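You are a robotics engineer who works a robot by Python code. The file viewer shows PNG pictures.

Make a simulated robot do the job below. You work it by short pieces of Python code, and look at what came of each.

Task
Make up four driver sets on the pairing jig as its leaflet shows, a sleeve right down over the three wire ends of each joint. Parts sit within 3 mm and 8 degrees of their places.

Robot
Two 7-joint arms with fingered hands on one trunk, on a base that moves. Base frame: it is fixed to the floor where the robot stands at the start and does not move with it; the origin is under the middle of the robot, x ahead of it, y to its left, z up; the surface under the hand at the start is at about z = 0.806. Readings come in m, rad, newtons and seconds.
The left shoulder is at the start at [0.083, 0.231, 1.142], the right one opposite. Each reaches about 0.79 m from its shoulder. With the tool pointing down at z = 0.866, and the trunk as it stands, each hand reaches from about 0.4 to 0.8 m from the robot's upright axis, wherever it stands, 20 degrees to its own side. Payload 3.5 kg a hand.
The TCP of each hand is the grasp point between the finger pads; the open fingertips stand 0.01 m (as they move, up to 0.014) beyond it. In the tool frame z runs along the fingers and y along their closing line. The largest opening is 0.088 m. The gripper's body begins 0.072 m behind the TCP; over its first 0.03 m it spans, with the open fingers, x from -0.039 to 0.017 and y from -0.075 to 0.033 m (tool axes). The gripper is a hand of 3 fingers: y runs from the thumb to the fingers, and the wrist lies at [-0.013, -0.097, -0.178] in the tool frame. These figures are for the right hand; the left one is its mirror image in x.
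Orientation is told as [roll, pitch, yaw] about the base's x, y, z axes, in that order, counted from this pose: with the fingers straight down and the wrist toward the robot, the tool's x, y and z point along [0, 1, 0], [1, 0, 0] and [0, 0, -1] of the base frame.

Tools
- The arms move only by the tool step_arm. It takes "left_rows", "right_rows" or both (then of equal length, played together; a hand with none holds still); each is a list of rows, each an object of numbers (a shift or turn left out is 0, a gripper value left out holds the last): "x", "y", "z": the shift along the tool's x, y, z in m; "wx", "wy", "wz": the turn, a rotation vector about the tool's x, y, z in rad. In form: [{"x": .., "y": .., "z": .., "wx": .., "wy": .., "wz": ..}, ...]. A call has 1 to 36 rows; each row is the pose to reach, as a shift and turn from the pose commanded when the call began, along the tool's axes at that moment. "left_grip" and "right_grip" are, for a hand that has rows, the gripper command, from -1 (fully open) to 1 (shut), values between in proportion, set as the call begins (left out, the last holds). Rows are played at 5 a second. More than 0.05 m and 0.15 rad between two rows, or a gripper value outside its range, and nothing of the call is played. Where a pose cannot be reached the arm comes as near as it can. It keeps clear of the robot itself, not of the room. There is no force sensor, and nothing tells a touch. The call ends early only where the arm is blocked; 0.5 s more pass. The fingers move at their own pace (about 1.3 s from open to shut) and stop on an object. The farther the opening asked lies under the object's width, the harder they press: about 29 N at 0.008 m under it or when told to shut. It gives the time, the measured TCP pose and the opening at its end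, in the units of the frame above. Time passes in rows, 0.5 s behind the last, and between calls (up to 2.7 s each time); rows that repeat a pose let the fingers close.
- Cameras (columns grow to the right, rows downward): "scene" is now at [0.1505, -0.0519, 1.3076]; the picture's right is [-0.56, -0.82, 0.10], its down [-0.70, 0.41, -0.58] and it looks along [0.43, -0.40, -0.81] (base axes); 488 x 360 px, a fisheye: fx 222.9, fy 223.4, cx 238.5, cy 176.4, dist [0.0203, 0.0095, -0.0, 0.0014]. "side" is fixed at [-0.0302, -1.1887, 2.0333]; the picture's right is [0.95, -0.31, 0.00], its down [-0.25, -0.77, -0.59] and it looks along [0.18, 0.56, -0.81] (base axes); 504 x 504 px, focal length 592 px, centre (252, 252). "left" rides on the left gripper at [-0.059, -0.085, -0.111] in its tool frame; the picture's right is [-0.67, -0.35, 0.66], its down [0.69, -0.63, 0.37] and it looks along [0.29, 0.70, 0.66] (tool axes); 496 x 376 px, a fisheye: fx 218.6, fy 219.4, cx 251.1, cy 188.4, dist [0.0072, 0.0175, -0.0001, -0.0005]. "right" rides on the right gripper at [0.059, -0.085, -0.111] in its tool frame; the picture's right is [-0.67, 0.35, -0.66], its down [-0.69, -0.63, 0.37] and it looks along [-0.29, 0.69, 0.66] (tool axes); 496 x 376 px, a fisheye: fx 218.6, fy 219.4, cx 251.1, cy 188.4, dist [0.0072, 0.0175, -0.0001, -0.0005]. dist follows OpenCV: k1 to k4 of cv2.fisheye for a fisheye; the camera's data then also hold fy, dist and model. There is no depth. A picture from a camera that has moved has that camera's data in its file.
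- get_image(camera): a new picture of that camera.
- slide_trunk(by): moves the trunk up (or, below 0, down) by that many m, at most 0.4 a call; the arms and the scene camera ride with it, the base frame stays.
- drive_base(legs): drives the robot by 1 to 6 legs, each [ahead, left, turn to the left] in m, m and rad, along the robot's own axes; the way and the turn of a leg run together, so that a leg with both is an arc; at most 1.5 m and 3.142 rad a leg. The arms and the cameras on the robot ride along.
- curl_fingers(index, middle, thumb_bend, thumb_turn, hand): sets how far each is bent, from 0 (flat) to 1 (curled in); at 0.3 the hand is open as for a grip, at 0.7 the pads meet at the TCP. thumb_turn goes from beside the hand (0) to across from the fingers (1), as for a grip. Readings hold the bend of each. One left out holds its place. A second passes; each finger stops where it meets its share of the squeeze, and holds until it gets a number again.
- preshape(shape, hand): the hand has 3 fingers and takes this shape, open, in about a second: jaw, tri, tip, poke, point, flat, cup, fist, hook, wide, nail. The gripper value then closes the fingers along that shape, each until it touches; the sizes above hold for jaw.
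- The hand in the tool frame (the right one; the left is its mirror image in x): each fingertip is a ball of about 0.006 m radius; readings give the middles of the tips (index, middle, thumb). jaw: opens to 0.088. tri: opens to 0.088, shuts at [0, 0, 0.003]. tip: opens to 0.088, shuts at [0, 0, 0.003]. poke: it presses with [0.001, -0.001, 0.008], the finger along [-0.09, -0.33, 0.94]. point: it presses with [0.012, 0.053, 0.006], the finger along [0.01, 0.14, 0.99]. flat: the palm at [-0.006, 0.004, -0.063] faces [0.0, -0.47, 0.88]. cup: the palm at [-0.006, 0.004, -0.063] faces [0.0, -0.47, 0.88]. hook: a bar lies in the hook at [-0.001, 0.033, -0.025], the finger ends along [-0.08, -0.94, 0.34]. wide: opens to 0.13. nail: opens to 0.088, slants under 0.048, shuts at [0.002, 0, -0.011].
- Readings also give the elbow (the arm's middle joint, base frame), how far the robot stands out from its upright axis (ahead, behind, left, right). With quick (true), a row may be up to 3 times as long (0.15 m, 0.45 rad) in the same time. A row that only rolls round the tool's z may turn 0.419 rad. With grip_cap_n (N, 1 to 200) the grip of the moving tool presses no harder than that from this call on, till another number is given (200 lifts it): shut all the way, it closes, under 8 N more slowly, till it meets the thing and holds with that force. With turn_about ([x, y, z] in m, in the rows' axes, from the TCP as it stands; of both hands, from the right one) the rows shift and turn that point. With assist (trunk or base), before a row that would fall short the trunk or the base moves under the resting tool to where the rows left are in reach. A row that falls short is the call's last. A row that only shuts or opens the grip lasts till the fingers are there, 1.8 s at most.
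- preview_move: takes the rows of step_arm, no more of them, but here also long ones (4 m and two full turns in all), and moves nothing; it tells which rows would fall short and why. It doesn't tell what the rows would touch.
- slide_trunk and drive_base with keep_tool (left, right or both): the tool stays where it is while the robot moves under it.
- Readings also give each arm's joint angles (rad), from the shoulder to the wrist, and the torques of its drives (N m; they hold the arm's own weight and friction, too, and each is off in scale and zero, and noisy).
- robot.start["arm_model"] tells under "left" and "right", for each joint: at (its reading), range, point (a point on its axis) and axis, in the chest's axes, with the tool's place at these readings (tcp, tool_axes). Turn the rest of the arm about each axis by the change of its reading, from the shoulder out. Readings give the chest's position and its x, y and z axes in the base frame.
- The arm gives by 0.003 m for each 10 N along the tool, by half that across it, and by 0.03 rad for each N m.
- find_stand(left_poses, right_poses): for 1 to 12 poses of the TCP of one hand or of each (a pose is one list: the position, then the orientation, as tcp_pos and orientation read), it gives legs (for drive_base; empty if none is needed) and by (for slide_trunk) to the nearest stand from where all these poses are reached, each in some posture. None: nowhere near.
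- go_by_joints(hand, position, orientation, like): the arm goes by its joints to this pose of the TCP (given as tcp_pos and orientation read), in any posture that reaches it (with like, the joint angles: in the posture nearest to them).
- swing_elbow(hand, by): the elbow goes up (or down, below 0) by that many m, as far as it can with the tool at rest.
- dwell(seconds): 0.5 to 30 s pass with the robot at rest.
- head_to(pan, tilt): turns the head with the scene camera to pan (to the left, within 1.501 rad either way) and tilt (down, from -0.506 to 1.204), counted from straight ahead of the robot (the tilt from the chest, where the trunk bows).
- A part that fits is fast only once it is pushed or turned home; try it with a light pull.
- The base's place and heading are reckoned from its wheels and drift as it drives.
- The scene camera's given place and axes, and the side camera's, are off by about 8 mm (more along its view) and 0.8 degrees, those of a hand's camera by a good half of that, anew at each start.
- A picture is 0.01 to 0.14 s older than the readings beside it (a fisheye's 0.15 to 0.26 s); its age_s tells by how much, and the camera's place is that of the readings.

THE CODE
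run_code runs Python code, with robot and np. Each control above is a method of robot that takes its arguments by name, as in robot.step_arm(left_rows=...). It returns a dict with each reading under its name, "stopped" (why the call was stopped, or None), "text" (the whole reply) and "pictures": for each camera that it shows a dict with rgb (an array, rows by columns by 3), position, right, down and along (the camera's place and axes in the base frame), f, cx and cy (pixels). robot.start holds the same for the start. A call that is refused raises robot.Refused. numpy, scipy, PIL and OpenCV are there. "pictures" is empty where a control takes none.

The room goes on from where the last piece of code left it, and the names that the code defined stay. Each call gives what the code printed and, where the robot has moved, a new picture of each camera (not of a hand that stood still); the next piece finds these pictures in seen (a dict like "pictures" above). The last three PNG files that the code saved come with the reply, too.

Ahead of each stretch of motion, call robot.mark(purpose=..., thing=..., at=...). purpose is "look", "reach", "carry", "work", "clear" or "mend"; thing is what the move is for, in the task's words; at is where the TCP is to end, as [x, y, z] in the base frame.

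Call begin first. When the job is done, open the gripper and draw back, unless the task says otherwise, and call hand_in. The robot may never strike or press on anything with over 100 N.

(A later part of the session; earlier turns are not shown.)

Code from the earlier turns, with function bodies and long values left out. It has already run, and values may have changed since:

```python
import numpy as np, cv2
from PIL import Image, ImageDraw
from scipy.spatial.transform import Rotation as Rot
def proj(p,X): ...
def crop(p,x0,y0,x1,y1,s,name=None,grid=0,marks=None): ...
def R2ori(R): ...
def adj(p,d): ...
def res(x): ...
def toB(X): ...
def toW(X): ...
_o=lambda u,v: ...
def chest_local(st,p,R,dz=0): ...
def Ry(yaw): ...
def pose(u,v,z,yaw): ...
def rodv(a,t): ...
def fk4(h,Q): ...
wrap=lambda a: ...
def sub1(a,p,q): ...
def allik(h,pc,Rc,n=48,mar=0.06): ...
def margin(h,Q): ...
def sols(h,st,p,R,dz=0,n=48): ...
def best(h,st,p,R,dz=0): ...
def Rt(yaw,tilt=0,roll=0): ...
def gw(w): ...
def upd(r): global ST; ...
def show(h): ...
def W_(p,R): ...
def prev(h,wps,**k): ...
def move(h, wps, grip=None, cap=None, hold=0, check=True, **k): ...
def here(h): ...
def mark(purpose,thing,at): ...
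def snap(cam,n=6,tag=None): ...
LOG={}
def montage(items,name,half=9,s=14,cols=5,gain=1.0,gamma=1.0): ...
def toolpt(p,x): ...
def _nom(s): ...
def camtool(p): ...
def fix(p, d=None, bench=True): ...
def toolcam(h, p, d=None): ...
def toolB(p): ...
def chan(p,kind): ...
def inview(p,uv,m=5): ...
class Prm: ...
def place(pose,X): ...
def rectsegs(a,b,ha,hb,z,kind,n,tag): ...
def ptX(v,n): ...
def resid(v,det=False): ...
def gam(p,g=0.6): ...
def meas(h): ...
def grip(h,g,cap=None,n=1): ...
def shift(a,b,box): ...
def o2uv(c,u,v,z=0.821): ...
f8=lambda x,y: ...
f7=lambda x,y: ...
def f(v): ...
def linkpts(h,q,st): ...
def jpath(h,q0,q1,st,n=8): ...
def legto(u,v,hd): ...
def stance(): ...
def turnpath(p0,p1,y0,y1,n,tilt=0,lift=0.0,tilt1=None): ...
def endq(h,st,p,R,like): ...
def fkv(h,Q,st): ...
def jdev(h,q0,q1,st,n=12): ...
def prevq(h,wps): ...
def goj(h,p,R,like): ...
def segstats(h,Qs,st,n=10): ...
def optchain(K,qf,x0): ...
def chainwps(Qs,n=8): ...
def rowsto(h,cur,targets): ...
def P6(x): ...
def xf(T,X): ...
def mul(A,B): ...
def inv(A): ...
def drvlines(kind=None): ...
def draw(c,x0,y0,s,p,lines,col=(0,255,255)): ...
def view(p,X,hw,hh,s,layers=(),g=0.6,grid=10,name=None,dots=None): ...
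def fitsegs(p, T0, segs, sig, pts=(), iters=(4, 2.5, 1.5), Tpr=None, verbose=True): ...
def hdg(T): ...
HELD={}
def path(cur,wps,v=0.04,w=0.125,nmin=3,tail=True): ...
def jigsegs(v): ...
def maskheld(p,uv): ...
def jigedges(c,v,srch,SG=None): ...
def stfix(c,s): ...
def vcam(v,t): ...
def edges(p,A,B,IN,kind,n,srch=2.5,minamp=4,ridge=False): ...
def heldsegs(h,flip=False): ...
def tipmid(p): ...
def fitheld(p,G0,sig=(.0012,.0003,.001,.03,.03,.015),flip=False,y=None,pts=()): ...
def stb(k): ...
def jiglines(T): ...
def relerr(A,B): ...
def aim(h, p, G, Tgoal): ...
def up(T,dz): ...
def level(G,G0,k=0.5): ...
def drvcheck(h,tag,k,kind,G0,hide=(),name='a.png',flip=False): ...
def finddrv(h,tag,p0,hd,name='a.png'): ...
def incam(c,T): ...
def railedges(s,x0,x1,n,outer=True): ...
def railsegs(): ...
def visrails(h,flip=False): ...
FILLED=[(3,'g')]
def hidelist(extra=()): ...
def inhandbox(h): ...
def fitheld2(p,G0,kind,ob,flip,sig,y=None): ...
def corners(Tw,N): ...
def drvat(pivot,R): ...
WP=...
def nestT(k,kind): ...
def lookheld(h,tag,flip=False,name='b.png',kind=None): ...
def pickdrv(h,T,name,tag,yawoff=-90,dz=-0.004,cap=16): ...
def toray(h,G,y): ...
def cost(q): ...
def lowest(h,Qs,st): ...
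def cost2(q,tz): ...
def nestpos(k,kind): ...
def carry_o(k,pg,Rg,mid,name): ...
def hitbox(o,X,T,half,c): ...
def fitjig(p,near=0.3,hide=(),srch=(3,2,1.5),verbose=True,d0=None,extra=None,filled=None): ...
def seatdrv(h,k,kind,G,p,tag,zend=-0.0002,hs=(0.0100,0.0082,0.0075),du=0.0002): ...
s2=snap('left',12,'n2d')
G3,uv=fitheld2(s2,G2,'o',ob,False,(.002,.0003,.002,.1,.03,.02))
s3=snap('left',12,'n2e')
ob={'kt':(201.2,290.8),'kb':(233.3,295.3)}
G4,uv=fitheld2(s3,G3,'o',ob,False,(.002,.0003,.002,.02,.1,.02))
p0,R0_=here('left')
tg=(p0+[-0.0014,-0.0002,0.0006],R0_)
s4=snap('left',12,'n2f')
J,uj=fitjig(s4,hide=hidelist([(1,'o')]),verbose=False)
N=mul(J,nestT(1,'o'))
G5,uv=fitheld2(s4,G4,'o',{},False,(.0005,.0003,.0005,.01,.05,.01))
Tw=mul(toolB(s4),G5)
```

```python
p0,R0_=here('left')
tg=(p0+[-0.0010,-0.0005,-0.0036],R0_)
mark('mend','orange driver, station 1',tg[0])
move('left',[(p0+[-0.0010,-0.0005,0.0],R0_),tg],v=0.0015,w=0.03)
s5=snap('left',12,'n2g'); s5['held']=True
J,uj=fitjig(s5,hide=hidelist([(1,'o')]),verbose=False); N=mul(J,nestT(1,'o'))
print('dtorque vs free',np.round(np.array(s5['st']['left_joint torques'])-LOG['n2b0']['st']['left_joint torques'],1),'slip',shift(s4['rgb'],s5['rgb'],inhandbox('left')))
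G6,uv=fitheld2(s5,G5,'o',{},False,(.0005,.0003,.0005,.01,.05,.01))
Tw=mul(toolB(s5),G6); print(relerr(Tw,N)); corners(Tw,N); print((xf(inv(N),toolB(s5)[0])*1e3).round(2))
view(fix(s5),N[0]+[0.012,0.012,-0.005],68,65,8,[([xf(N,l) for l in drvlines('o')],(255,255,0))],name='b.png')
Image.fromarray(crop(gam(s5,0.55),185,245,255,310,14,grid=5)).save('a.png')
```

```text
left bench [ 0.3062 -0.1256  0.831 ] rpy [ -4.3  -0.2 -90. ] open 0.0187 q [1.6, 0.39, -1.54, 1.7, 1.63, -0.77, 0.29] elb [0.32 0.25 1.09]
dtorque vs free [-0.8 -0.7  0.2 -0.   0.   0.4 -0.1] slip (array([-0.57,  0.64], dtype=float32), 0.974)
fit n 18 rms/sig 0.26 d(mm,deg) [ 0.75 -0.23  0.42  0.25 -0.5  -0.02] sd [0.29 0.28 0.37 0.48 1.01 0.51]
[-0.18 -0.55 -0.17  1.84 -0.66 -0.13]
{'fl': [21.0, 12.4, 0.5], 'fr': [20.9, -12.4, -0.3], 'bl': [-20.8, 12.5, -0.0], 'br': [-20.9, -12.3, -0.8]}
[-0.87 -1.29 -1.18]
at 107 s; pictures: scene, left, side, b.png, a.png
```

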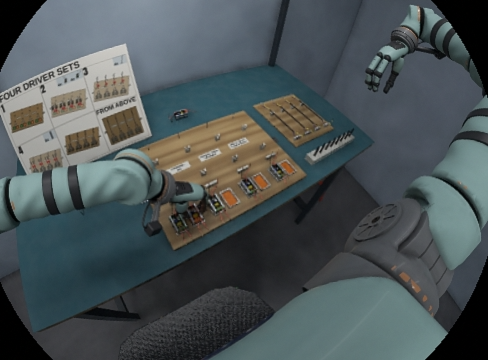

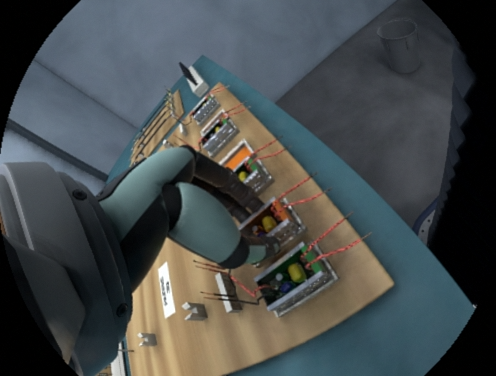

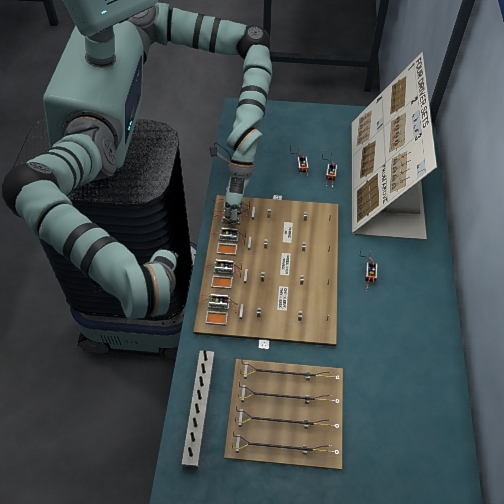

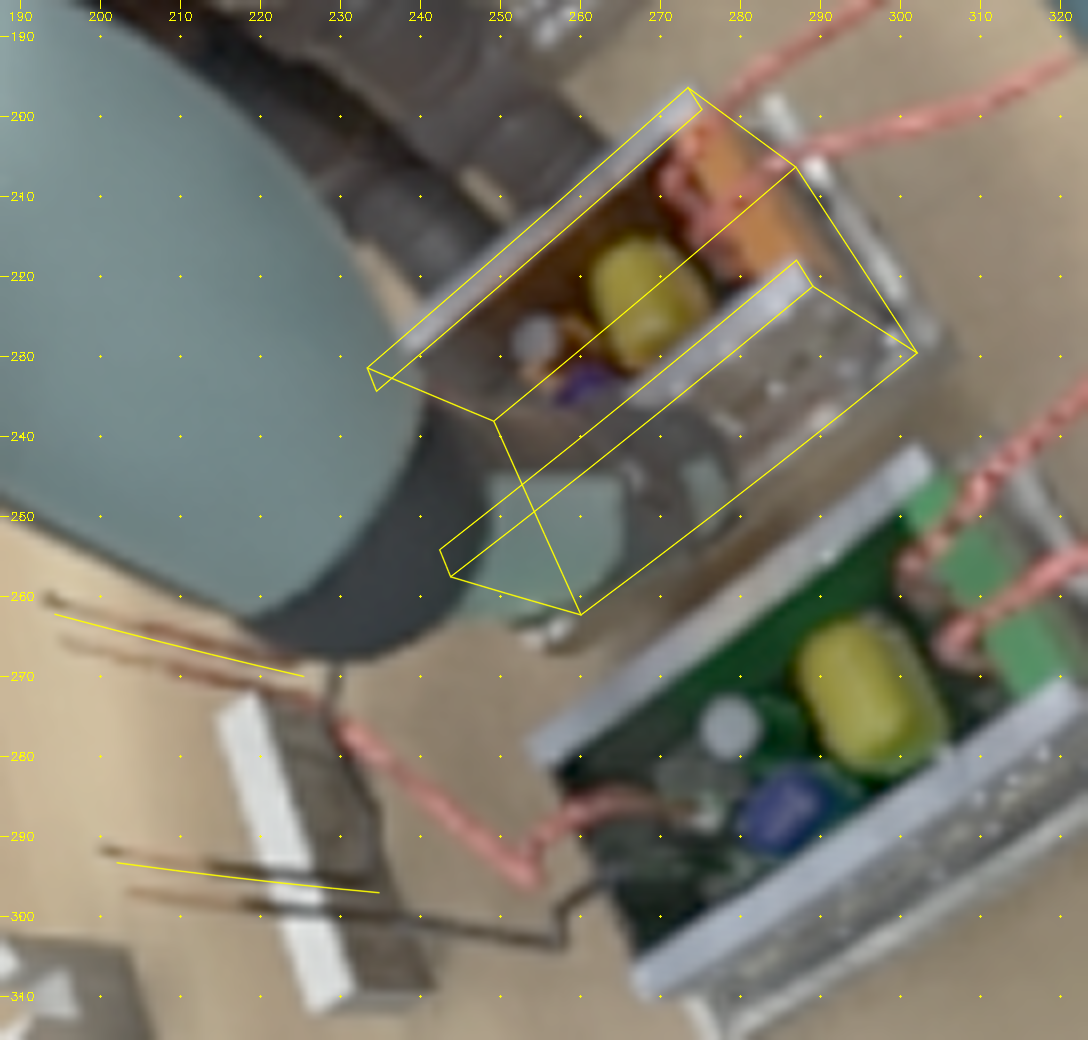

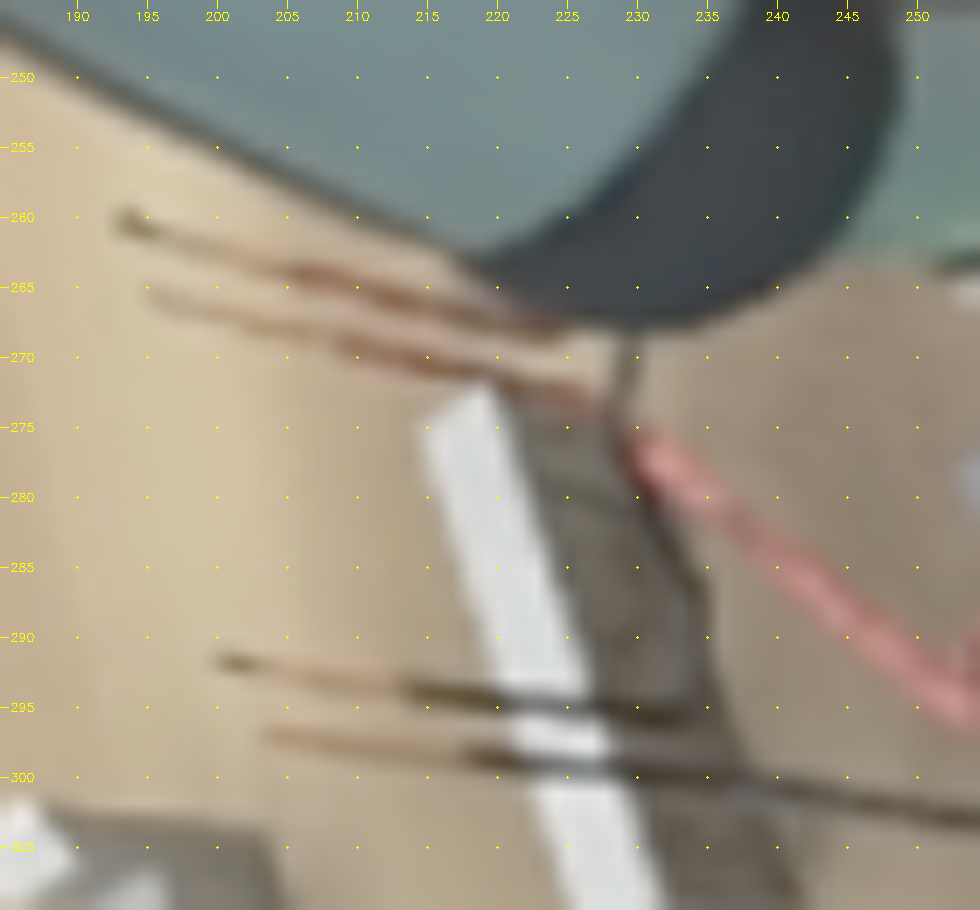

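```python
p0,R0_=here('left')
mark('clear','orange driver, station 1',p0+[0,-0.0012,0.025])
grip('left',gw(0.029))
move('left',[(p0+[0,-0.0012,0.004],R0_),(p0+[0,-0.0012,0.028],Rt(-90))],v=0.02)
q=snap('left',12,'n2h'); FILLED.append((1,'o'))
J,uj=fitjig(q,hide=hidelist(),verbose=False); N=mul(J,nestT(1,'o'))
view(fix(q),N[0]+[0.012,0.012,-0.005],62,60,8,[([xf(N,l) for l in drvlines('o')]+[xf(mul(J,nestT(1,'g')),l) for l in drvlines('g')],(255,255,0))],name='b.png')
D4=np.array([0.483,0.093,0.8227]); 
wps=[(p0+[0.01,0.02,0.075],Rt(-82)),(np.array([0.42,0.03,0.92]),Rt(-25)),(D4+[0,0,0.062],Rt(8.7))]
prevq('left',wps)
```

```text
left bench [ 0.3062 -0.126   0.8308] rpy [ -4.3  -0.3 -90.1] open 0.0281 q [1.6, 0.39, -1.54, 1.7, 1.63, -0.76, 0.29] elb [0.32 0.25 1.09]
[[-0.0034, 0.0208, 0.0045], [0.0106, 0.0199, 0.0033], [0.0013, -0.022, 0.0034]]
left bench [ 0.3054 -0.1272  0.8613] rpy [ -0.3   0.3 -90.2] open 0.0282 q [1.69, 0.42, -1.54, 1.78, 1.57, -0.78, 0.41] elb [0.33 0.25 1.12]
at 109 s; pictures: scene, left, side, b.png
```

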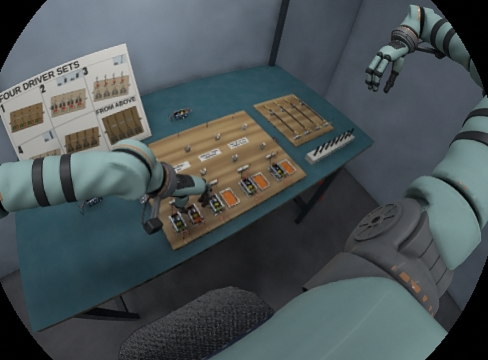

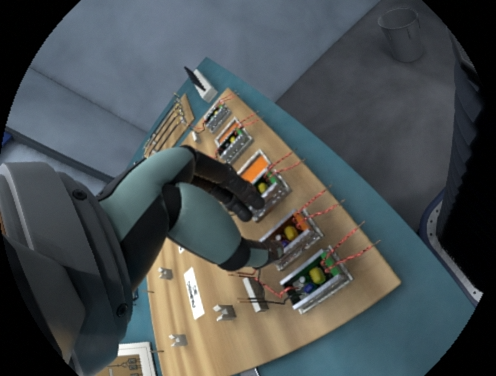

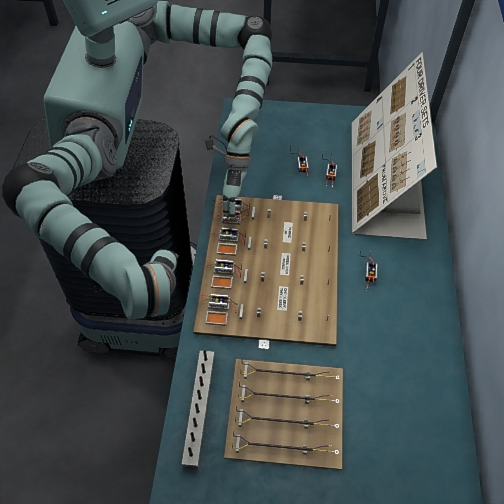

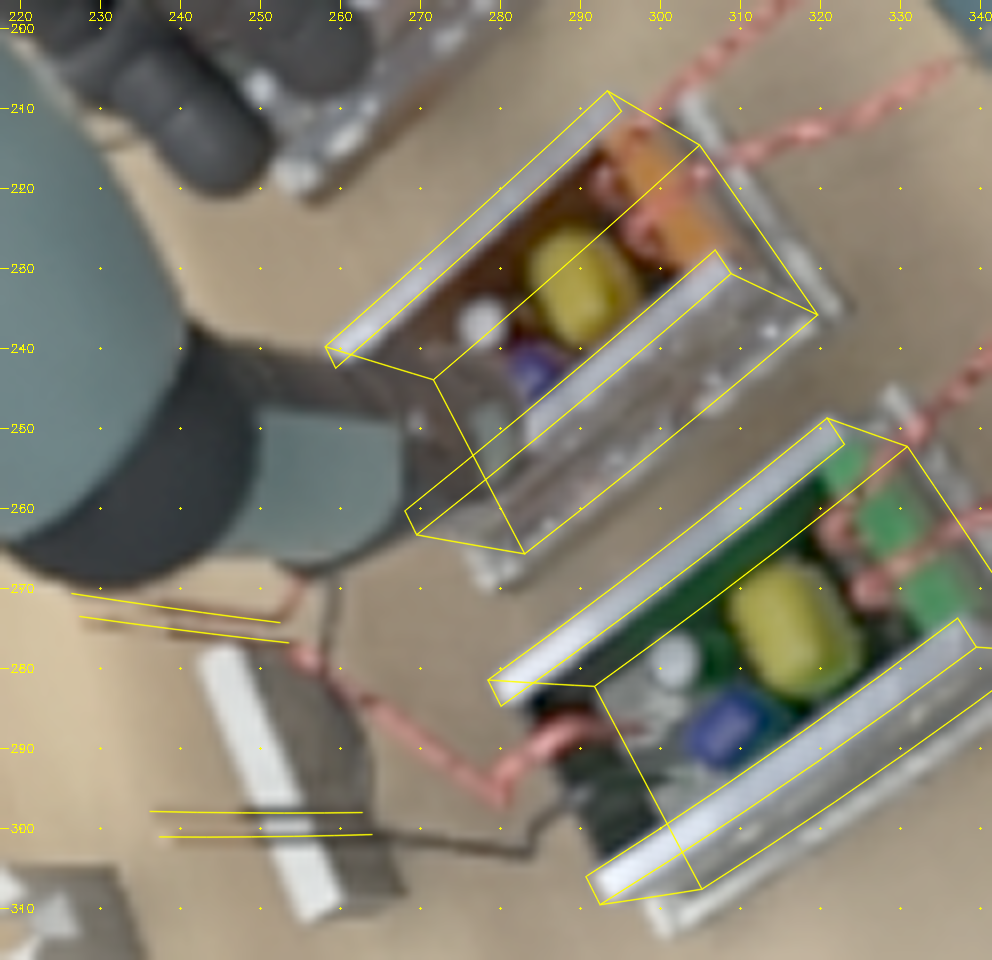

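```python
mark('reach','orange driver for station 2',D4+[0,0,0.062])
p0,_=here('left')
wps=[(p0+[0.01,0.015,0.04],Rt(-82)),(np.array([0.42,0.03,0.92]),Rt(-25)),(D4+[0,0,0.062],Rt(8.7))]
move('left',wps,grip=gw(0.046),w=0.14)
T=finddrv('left','d4',D4,98.7)
```

```text
left bench [0.4829 0.0945 0.8828] rpy [-0.3  0.1  8.7] open 0.045 q [1.77, 0.8, -1.67, 1.86, 1.36, -1.48, 2.22] elb [0.31 0.35 1.17]
fit n 44 rms/sig 0.49 d(mm,deg) [-0.9   2.42 -0.74 -0.    0.    0.78] sd [0.32 0.34 0.72 0.01 0.01 0.39]
[0.4821 0.0954 0.822 ] 99.5
at 112 s; pictures: scene, left, side, a.png
```

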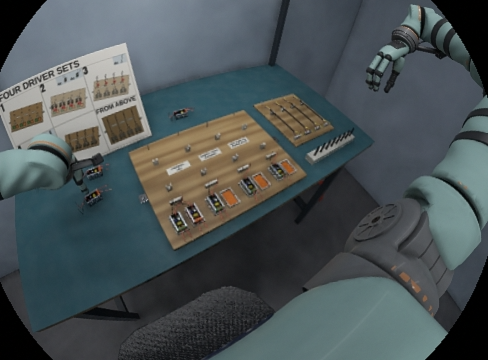

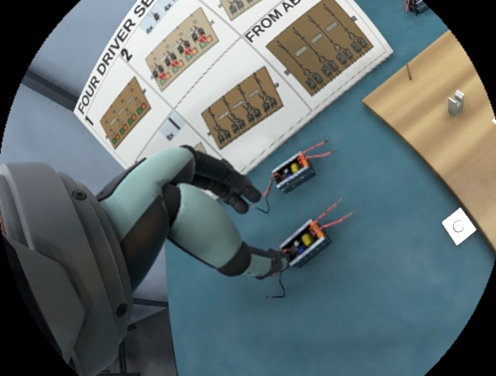

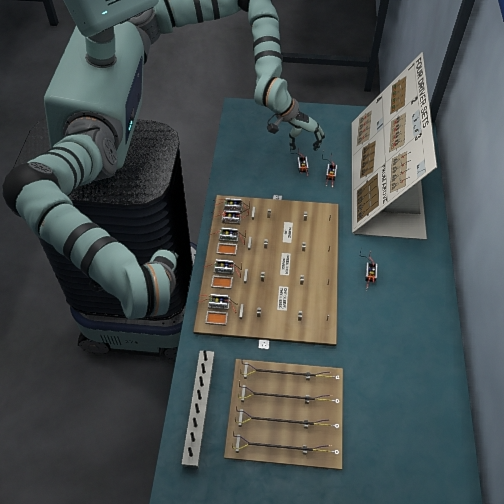

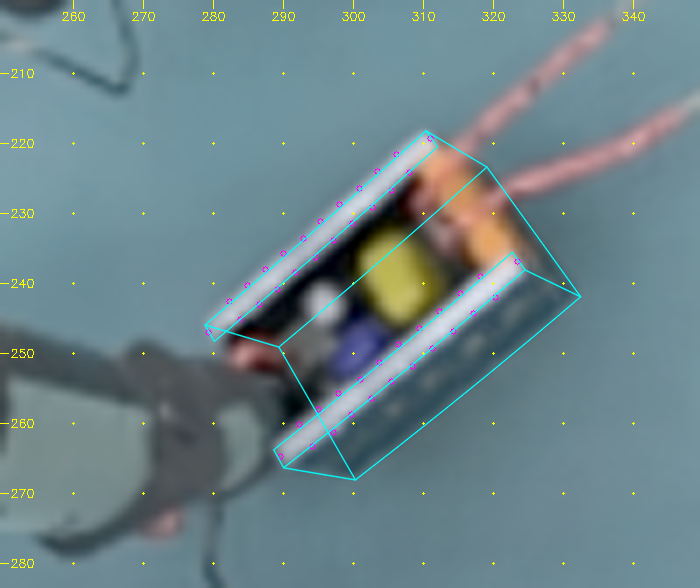

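```python
pg,Rg=pickdrv('left',T,'orange driver for station 2','d4a',dz=-0.0035)
n=nestpos(2,'o'); print(n)
carry_o(2,pg,Rg,[(np.array([0.43,0.0,0.915]),Rt(-30)),(np.array([0.34,-0.15,0.915]),Rt(-78))],'orange driver to station 2')
G=lookheld('left','n4a',kind='o'); p=LOG['n4a']
```

```text
left bench [0.4819 0.0952 0.8181] rpy [ 0.2 -0.   9.6] open 0.045 q [1.64, 0.72, -1.71, 1.79, 1.21, -1.45, 2.28] elb [0.31 0.34 1.13]
fit n 33 rms/sig 0.55 d(mm,deg) [ 0.75 -0.12 -2.35  0.   -0.    0.5 ] sd [0.47 0.31 0.65 0.01 0.01 0.43]
in tool before closing [-0.0001  0.001  -0.0015] [-0.0007  0.     -0.0027]
left bench [0.482  0.0953 0.8181] rpy [ 0.2 -0.   9.6] open 0.0214 q [1.64, 0.72, -1.71, 1.79, 1.21, -1.45, 2.28] elb [0.31 0.34 1.13]
[[-0.005, 0.0159, 0.0034], [0.0096, 0.0166, 0.0027], [0.0002, -0.0157, 0.0015]]
[ 0.30669062 -0.22379277  0.83093487]
left bench [ 0.3055 -0.2245  0.875 ] rpy [ -0.   -0.  -89.9] open 0.0212 q [1.74, 0.11, -1.46, 1.42, 1.68, -0.86, 0.35] elb [0.31 0.16 1.11]
fit n 30 rms/sig 0.60 d(mm,deg) [ 0.74 -0.27 -0.42  1.98  0.5   0.79] sd [0.22 0.31 0.41 0.52 0.77 0.63]
G [ 0.     -0.0003 -0.0032] tips mid -0.0001
at 119 s; pictures: scene, left, side, b.png
```

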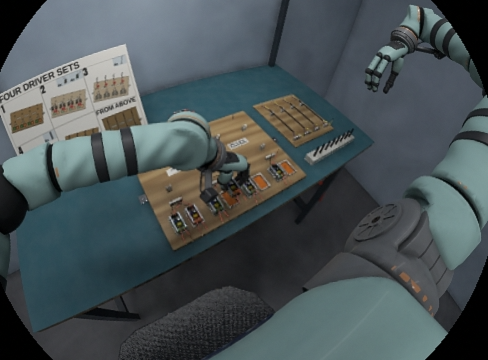

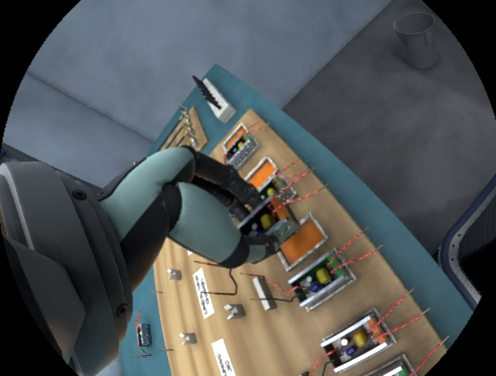

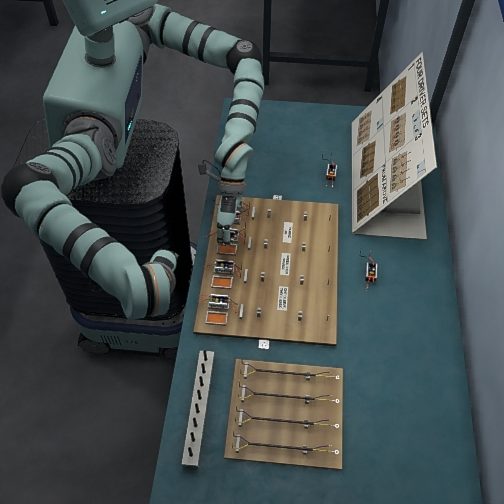

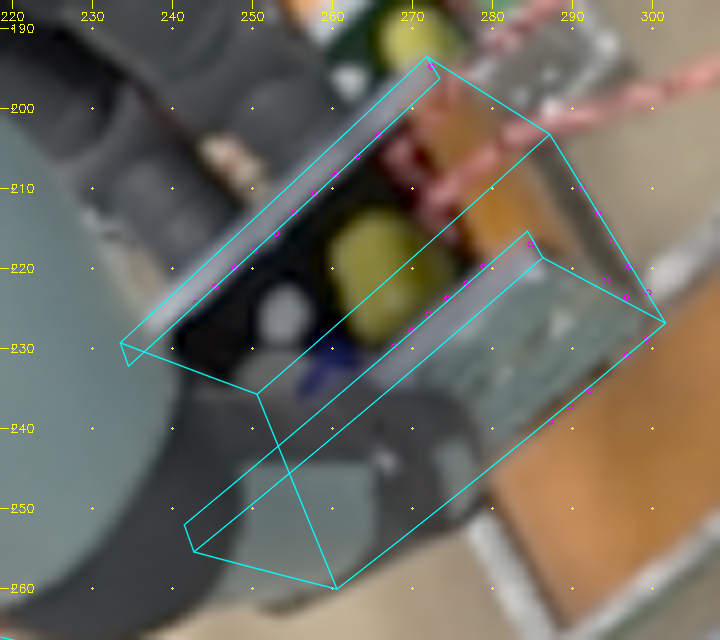

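```python
G1=level(toray('left',G,tipmid(p)),HELD['left'],0.5)
q=toolcam('left',p)
view(q,xf(G1,(0.0441,0.02,0.008)),40,34,12,[([xf(G1,l) for l in drvlines('o')],(0,255,255))],name='a.png',grid=5)
view(q,xf(G1,(0.0441,0.02,0.008)),40,34,12,name='b.png',grid=5)
print({k:proj(q,xf(G1,v)).round(1) for k,v in WP['o'].items()})
```

```text
{'kb': array([235.3, 294.5]), 'kt': array([200.8, 291.4]), 'rb': array([226.6, 267.6]), 'rt': array([194. , 260.8])}
at 119 s; pictures: a.png, b.png
```

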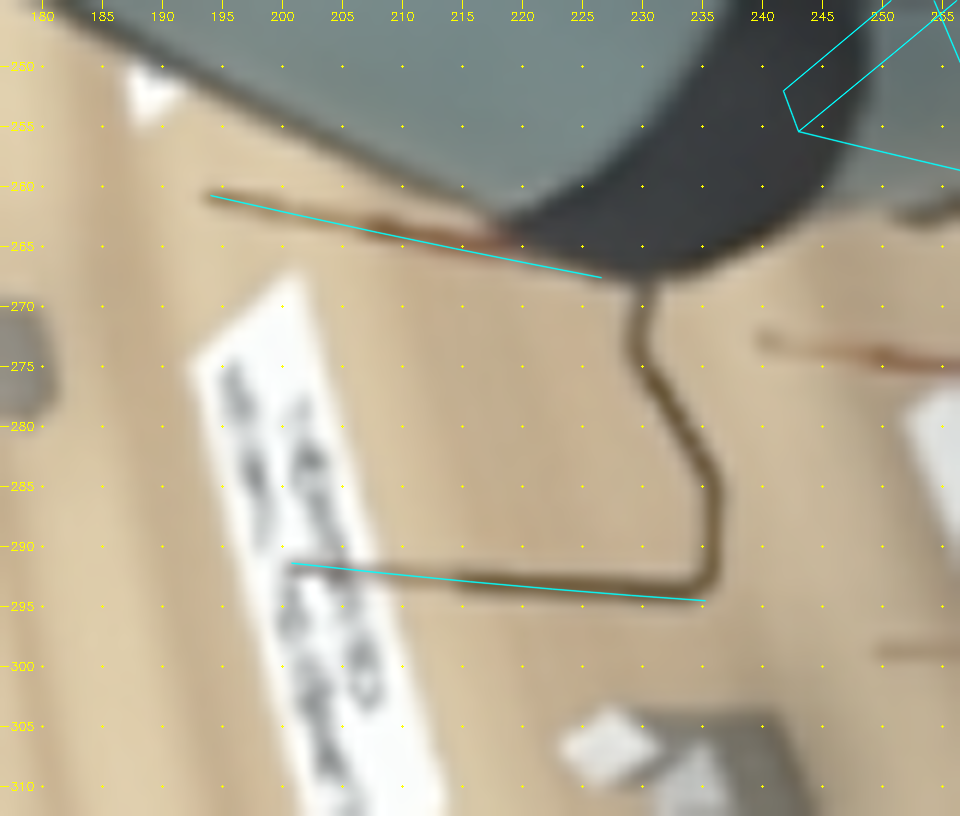

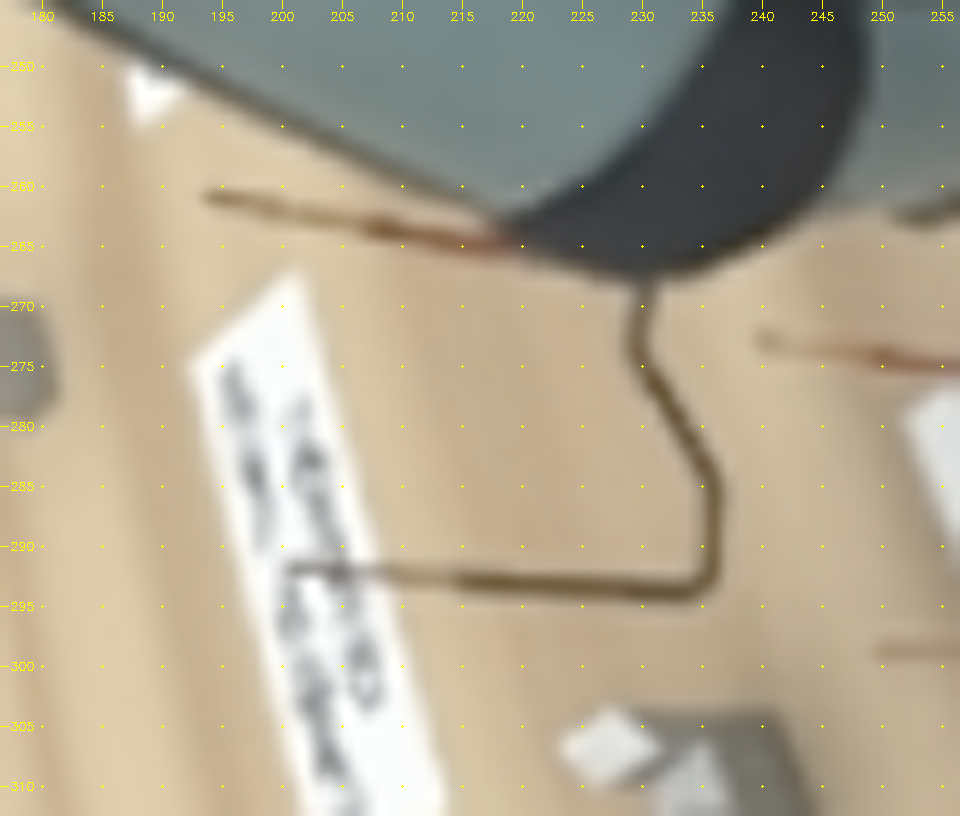

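```python
src='''
def seatdrv(h,k,kind,G,p,tag,zend=-0.0002,du=-0.0001):
    J,uj=fitjig(p,hide=hidelist(),verbose=False); off=lambda N,z:(N[0]+[du,0,z],N[1]); N=mul(J,nestT(k,kind)); q=p
    for i,z in enumerate((0.0100,0.0056,0.0046)):
        tg=aim(h,q,G,off(N,z)); move(h,[(tg[0]+[-0.0008,-0.0008,0.012],tg[1]),(tg[0]+[0,0,0.004],tg[1]),tg] if i==0 else ([(tg[0]+[0,0,0.002],tg[1]),tg] if i==1 else [tg]),v=0.013 if i==0 else 0.004)
        q=snap(h,12,tag+'b%d'%i); q['held']=True; J,uj=fitjig(q,hide=hidelist([(k,kind)]),verbose=False); N=mul(J,nestT(k,kind)); sh=shift(p['rgb'],q['rgb'],inhandbox(h)); e=relerr(mul(toolB(q),G),off(N,0)); print('above',e,'slip px',sh)
        if np.abs(e[:2]).max()>3 or sh is None or np.abs(sh[0]).max()>1.2: raise RuntimeError('check')
        if i>0 and abs(e[0])<0.35 and abs(e[1])<0.6 and abs(e[5])<0.6: break
    tg=aim(h,q,G,off(N,zend)); move(h,[(tg[0]+[0,0,0.0042],tg[1]),tg],v=0.003)
    s=snap(h,12,tag+'c'); s['held']=True; J,uj=fitjig(s,hide=hidelist([(k,kind)]),verbose=False); N=mul(J,nestT(k,kind)); print('down',relerr(mul(toolB(s),G),N),'slip px',shift(q['rgb'],s['rgb'],inhandbox(h)),'dtorque',np.round(np.array(s['st'][h+'_joint torques'])-q['st'][h+'_joint torques'],1))
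    view(fix(s),N[0]+[0.012,0.012,-0.005],68,65,7,[([xf(N,l) for l in drvlines(kind)],(0,255,255))],name='a.png')
    return s,J,N
'''
open('lib11.py','w').write(src); exec(compile(src,'lib11.py','exec'))
G=G1
mark('carry','orange driver into station 2',nestpos(2,'o'))
s,J,N=seatdrv('left',2,'o',G,p,'n4')
```

```text
left bench [ 0.3062 -0.2256  0.8398] rpy [ -0.2  -1.2 -88.9] open 0.0208 q [1.68, 0.09, -1.51, 1.4, 1.59, -0.78, 0.35] elb [0.31 0.16 1.09]
above [ 0.23 -0.45  8.24 -0.11 -0.02 -0.05] slip px (array([ 0.47, -0.5 ], dtype=float32), 0.859)
left bench [ 0.3078 -0.2236  0.8352] rpy [ -0.2  -1.2 -88.9] open 0.0208 q [1.67, 0.09, -1.52, 1.39, 1.58, -0.78, 0.35] elb [0.31 0.16 1.08]
above [ 0.27 -0.2   5.83 -0.08 -0.04 -0.05] slip px (array([ 0.48, -0.53], dtype=float32), 0.867)
left bench [ 0.3069 -0.2226  0.8317] rpy [ -0.2  -1.  -88.8] open 0.0208 q [1.66, 0.09, -1.52, 1.39, 1.58, -0.77, 0.34] elb [0.31 0.16 1.08]
down [ 0.26  0.18  1.52 -0.09 -0.01  0.02] slip px (array([-1.64,  0.19], dtype=float32), 0.911) dtorque [-1.7 -1.9 -2.1  0.8  0.4 -0.1  0.1]
at 122 s; pictures: scene, left, side, a.png
```

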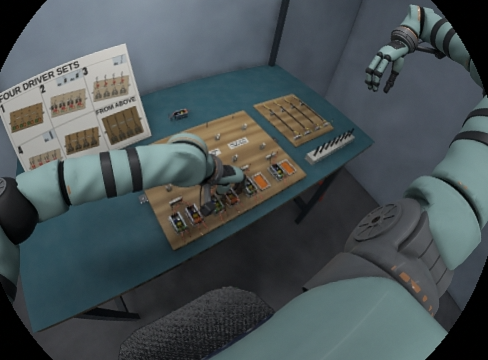

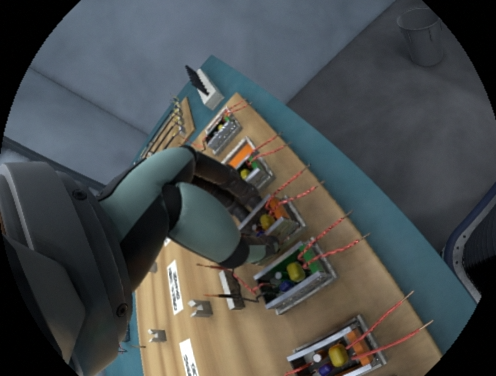

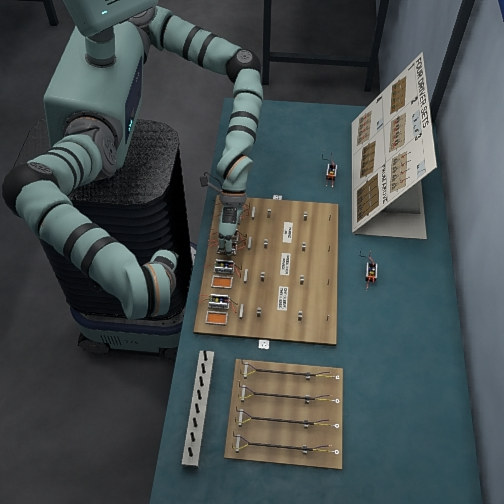

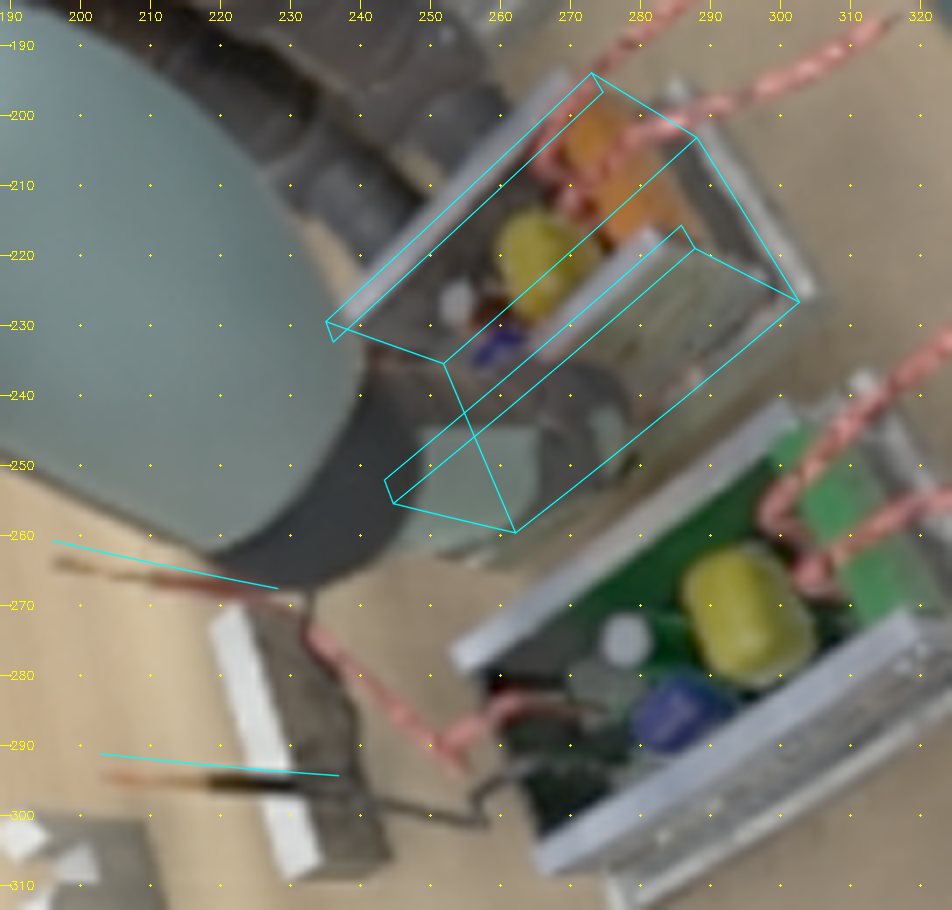

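```python
Image.fromarray(crop(gam(s,0.55),185,245,255,310,14,grid=5)).save('a.png')
G0_=(G[0],Rot.from_rotvec([0,np.radians(-5),0]).as_matrix()@G[1])
G2,uv=fitheld2(s,G0_,'o',{'rt':(196,264),'kt':(203,294.5)},False,(.002,.0003,.002,.02,.1,.02))
Tw=mul(toolB(s),G2); print(relerr(Tw,N)); corners(Tw,N)
view(fix(s),N[0]+[0.012,0.012,-0.005],68,65,8,[([xf(Tw,l) for l in drvlines('o')],(0,255,255))],name='b.png',dots=uv)
print(G,G2)
```

```text
fit n 22 rms/sig 0.56 d(mm,deg) [ 1.   -0.08  0.01  1.06  0.01 -0.94] sd [0.32 0.27 0.35 0.39 0.78 0.61]
[1.26 0.23 1.51 0.91 5.01 0.95]
{'fl': [20.1, 13.3, -0.0], 'fr': [20.5, -11.5, -0.4], 'bl': [-21.5, 12.6, 3.6], 'br': [-21.1, -12.2, 3.2]}
(array([ 2.01007209e-04, -7.50000000e-05, -2.81286001e-03]), array([[ 0.99989494,  0.01378359, -0.00448477],
       [ 0.01385889, -0.99975576,  0.01721476],
       [-0.00424639, -0.0172751 , -0.99984176]])) (array([ 0.00119719, -0.00010806, -0.00280548]), array([[ 0.99654811, -0.00116171,  0.08300909],
       [-0.00402609, -0.99940183,  0.03434778],
       [ 0.08291954, -0.03456342, -0.99595669]]))
at 122 s; pictures: a.png, b.png
```

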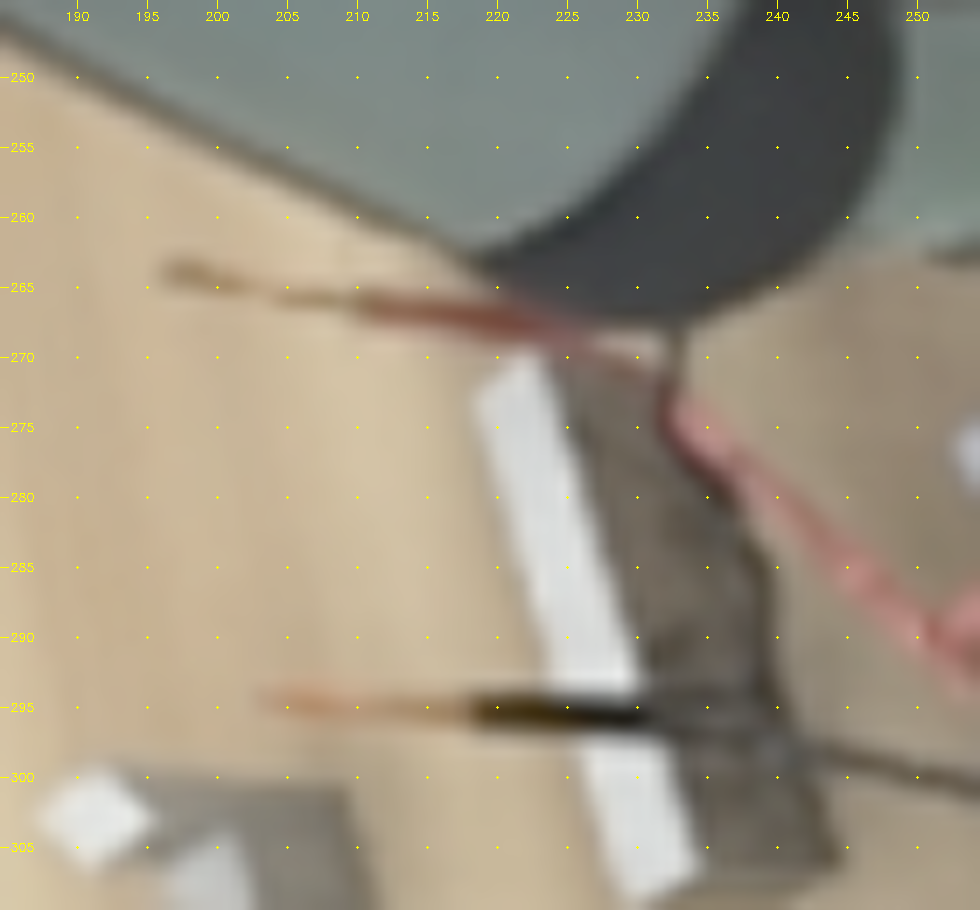

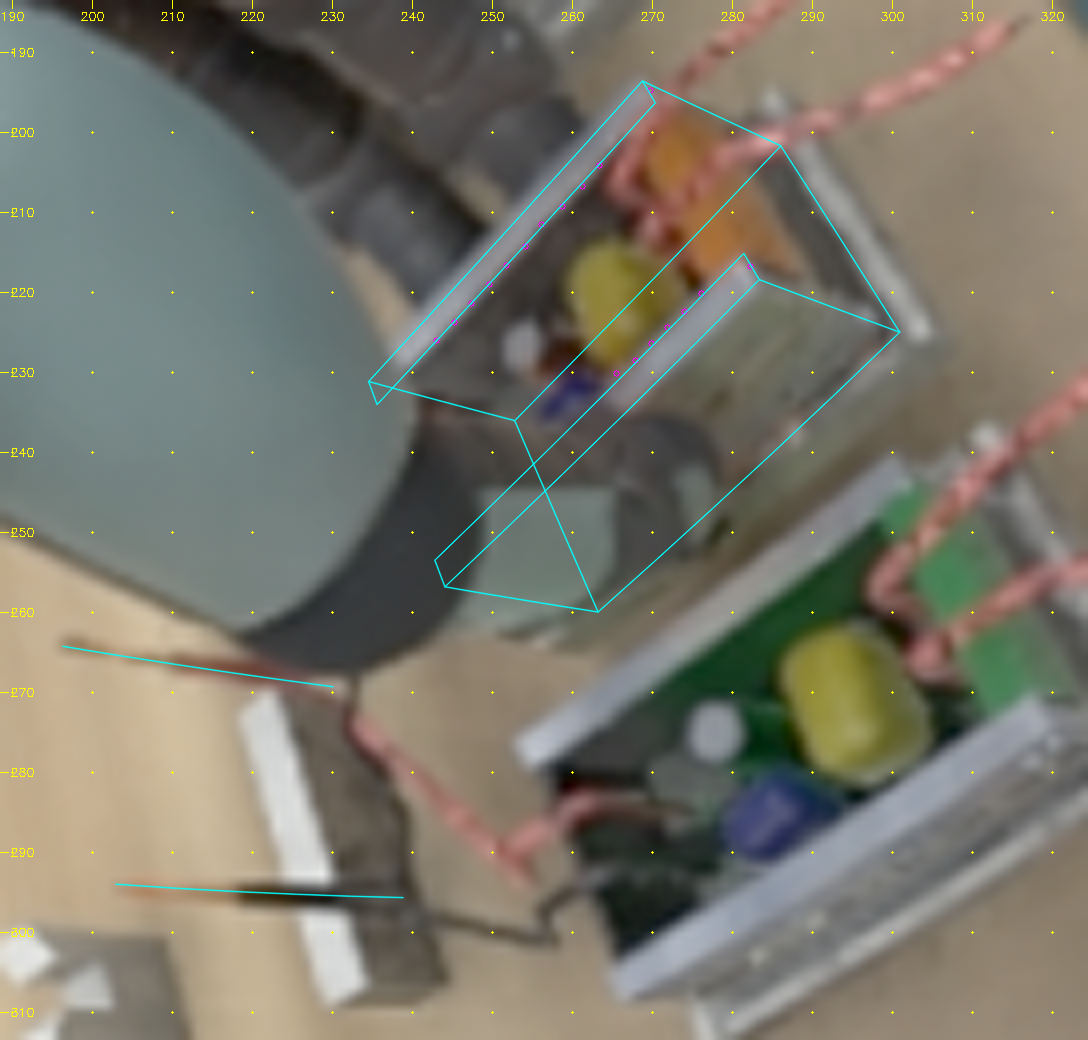

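```python
src='''
def nudge(h,k,kind,d,G,prev_,tag,free,ob={},sig=(.001,.0003,.001,.01,.08,.01),R=None,v=0.003):
    p0,R0_=here(h); d=np.atleast_2d(d)*1e-3; R1=R0_ if R is None else R@R0_
    move(h,[(p0+x,R1) for x in d],v=v,w=0.03)
    s=snap(h,12,tag); s['held']=True
    J,uj=fitjig(s,hide=hidelist([(k,kind)]),verbose=False); N=mul(J,nestT(k,kind))
    print('dtorque vs free',np.round(np.array(s['st'][h+'_joint torques'])-free['st'][h+'_joint torques'],1),'slip',shift(prev_['rgb'],s['rgb'],inhandbox(h)))
    G2,uv=fitheld2(s,G,kind,ob,False,sig)
    Tw=mul(toolB(s),G2); print(relerr(Tw,N)); corners(Tw,N); print('tcp',(xf(inv(N),toolB(s)[0])*1e3).round(2))
    view(fix(s),N[0]+[0.012,0.012,-0.005],68,65,8,[([xf(Tw,l) for l in drvlines(kind)],(0,255,255))],name='b.png',dots=uv)
    return s,G2,N
'''
open('lib12.py','w').write(src); exec(compile(src,'lib12.py','exec'))
mark('mend','orange driver, station 2',nestpos(2,'o'))
Gm=((G[0]+G2[0])/2,Rot.from_rotvec([0,np.radians(-2.5),0]).as_matrix()@G[1])
s2,G3,N=nudge('left',2,'o',[[0.2,0,1.5],[0.7,-0.2,2.8]],Gm,s,'n4d',LOG['n4b1'])
```

```text
left bench [ 0.3064 -0.2227  0.8322] rpy [ -0.4  -1.  -88.9] open 0.0208 q [1.67, 0.09, -1.52, 1.39, 1.58, -0.78, 0.35] elb [0.31 0.16 1.08]
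dtorque vs free [-1.2 -0.8 -0.8  0.3  0.2 -0.1 -0. ] slip (array([0.65, 0.23], dtype=float32), 0.968)
fit n 18 rms/sig 0.53 d(mm,deg) [ 0.31  0.08  0.47  0.96 -0.36 -0.2 ] sd [0.32 0.28 0.38 0.63 1.07 0.54]
[0.7  0.1  2.14 0.86 2.88 0.19]
{'fl': [20.5, 12.9, 1.3], 'fr': [20.6, -11.9, 0.9], 'bl': [-21.2, 12.7, 3.4], 'br': [-21.1, -12.1, 3.0]}
tcp [-0.32  0.18 -0.19]
at 123 s; pictures: scene, side, b.png
```

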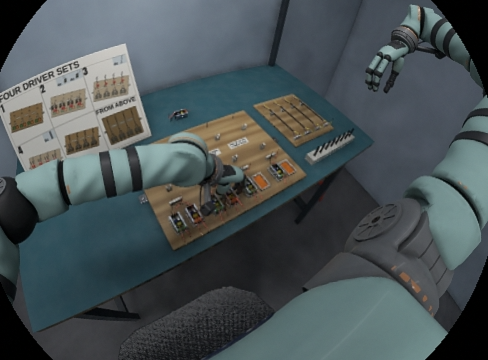

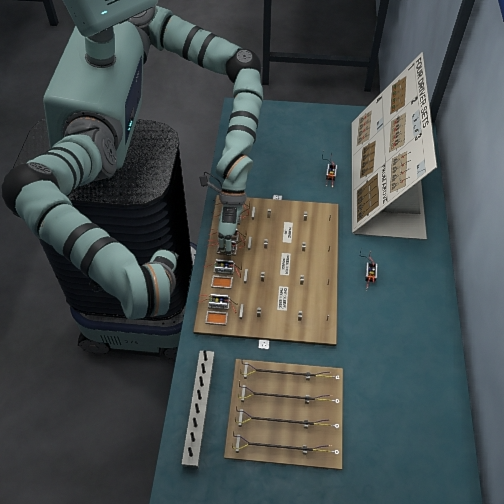

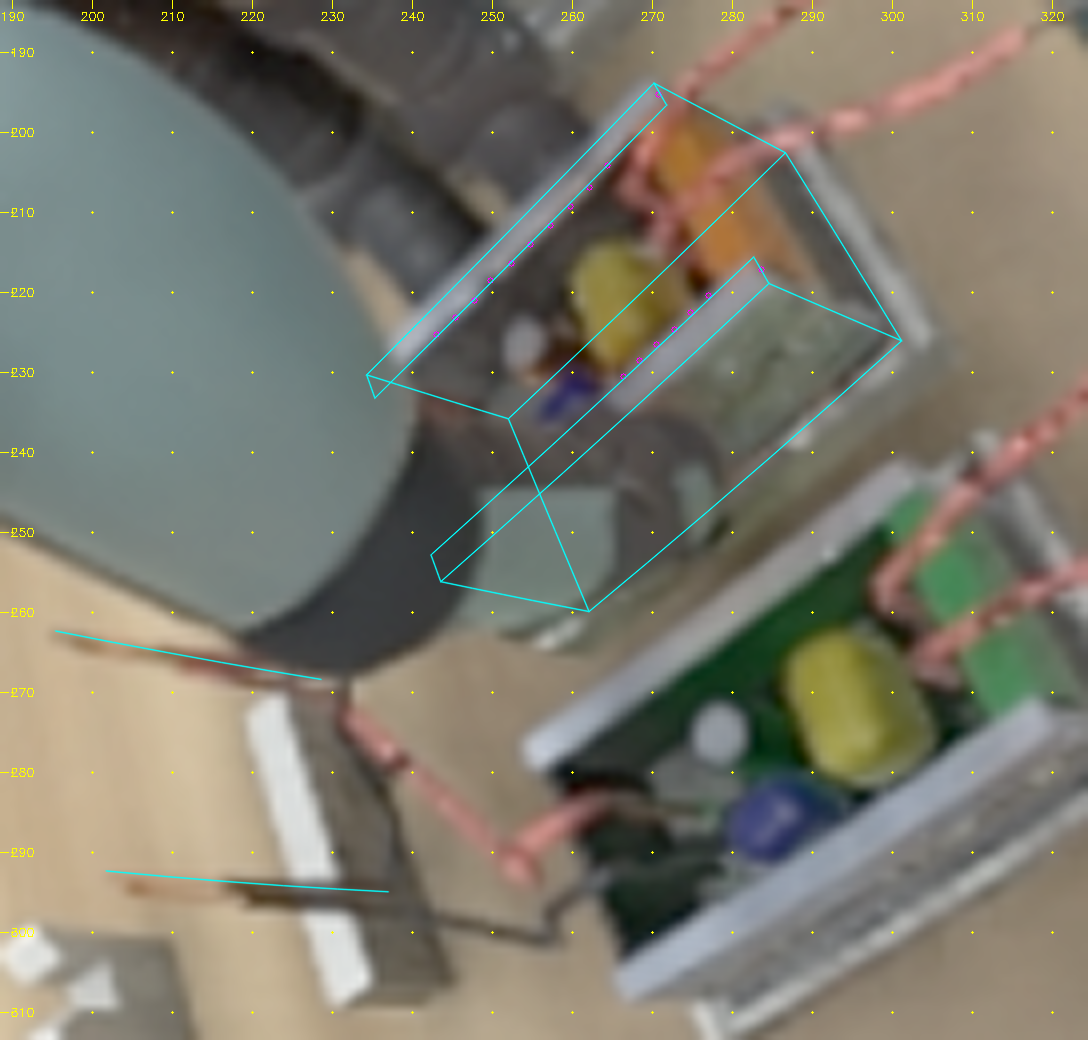

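```python
s3,G4,N=nudge('left',2,'o',[[0.5,0,1.0],[1.3,-0.1,1.0],[1.3,-0.1,-2.2]],G3,s2,'n4e',LOG['n4b1'],v=0.0016)
```

```text
left bench [ 0.3082 -0.2246  0.8314] rpy [ -0.3  -1.1 -88.9] open 0.0208 q [1.66, 0.09, -1.52, 1.38, 1.58, -0.77, 0.33] elb [0.31 0.16 1.08]
dtorque vs free [-0.3  0.6 -0.4 -1.1 -0.4 -0.2 -0.1] slip (array([ 0.32, -0.25], dtype=float32), 0.935)
fit n 18 rms/sig 0.67 d(mm,deg) [-0.3   0.02  0.09 -0.01  0.45 -0.28] sd [0.35 0.27 0.36 0.48 1.09 0.56]
[ 1.18 -0.27  0.62  0.85  2.48  0.38]
{'fl': [21.1, 12.6, -0.1], 'fr': [21.3, -12.2, -0.5], 'bl': [-20.6, 12.3, 1.7], 'br': [-20.5, -12.5, 1.4]}
tcp [ 0.46 -0.06 -1.63]
at 124 s; pictures: scene, side, b.png
```

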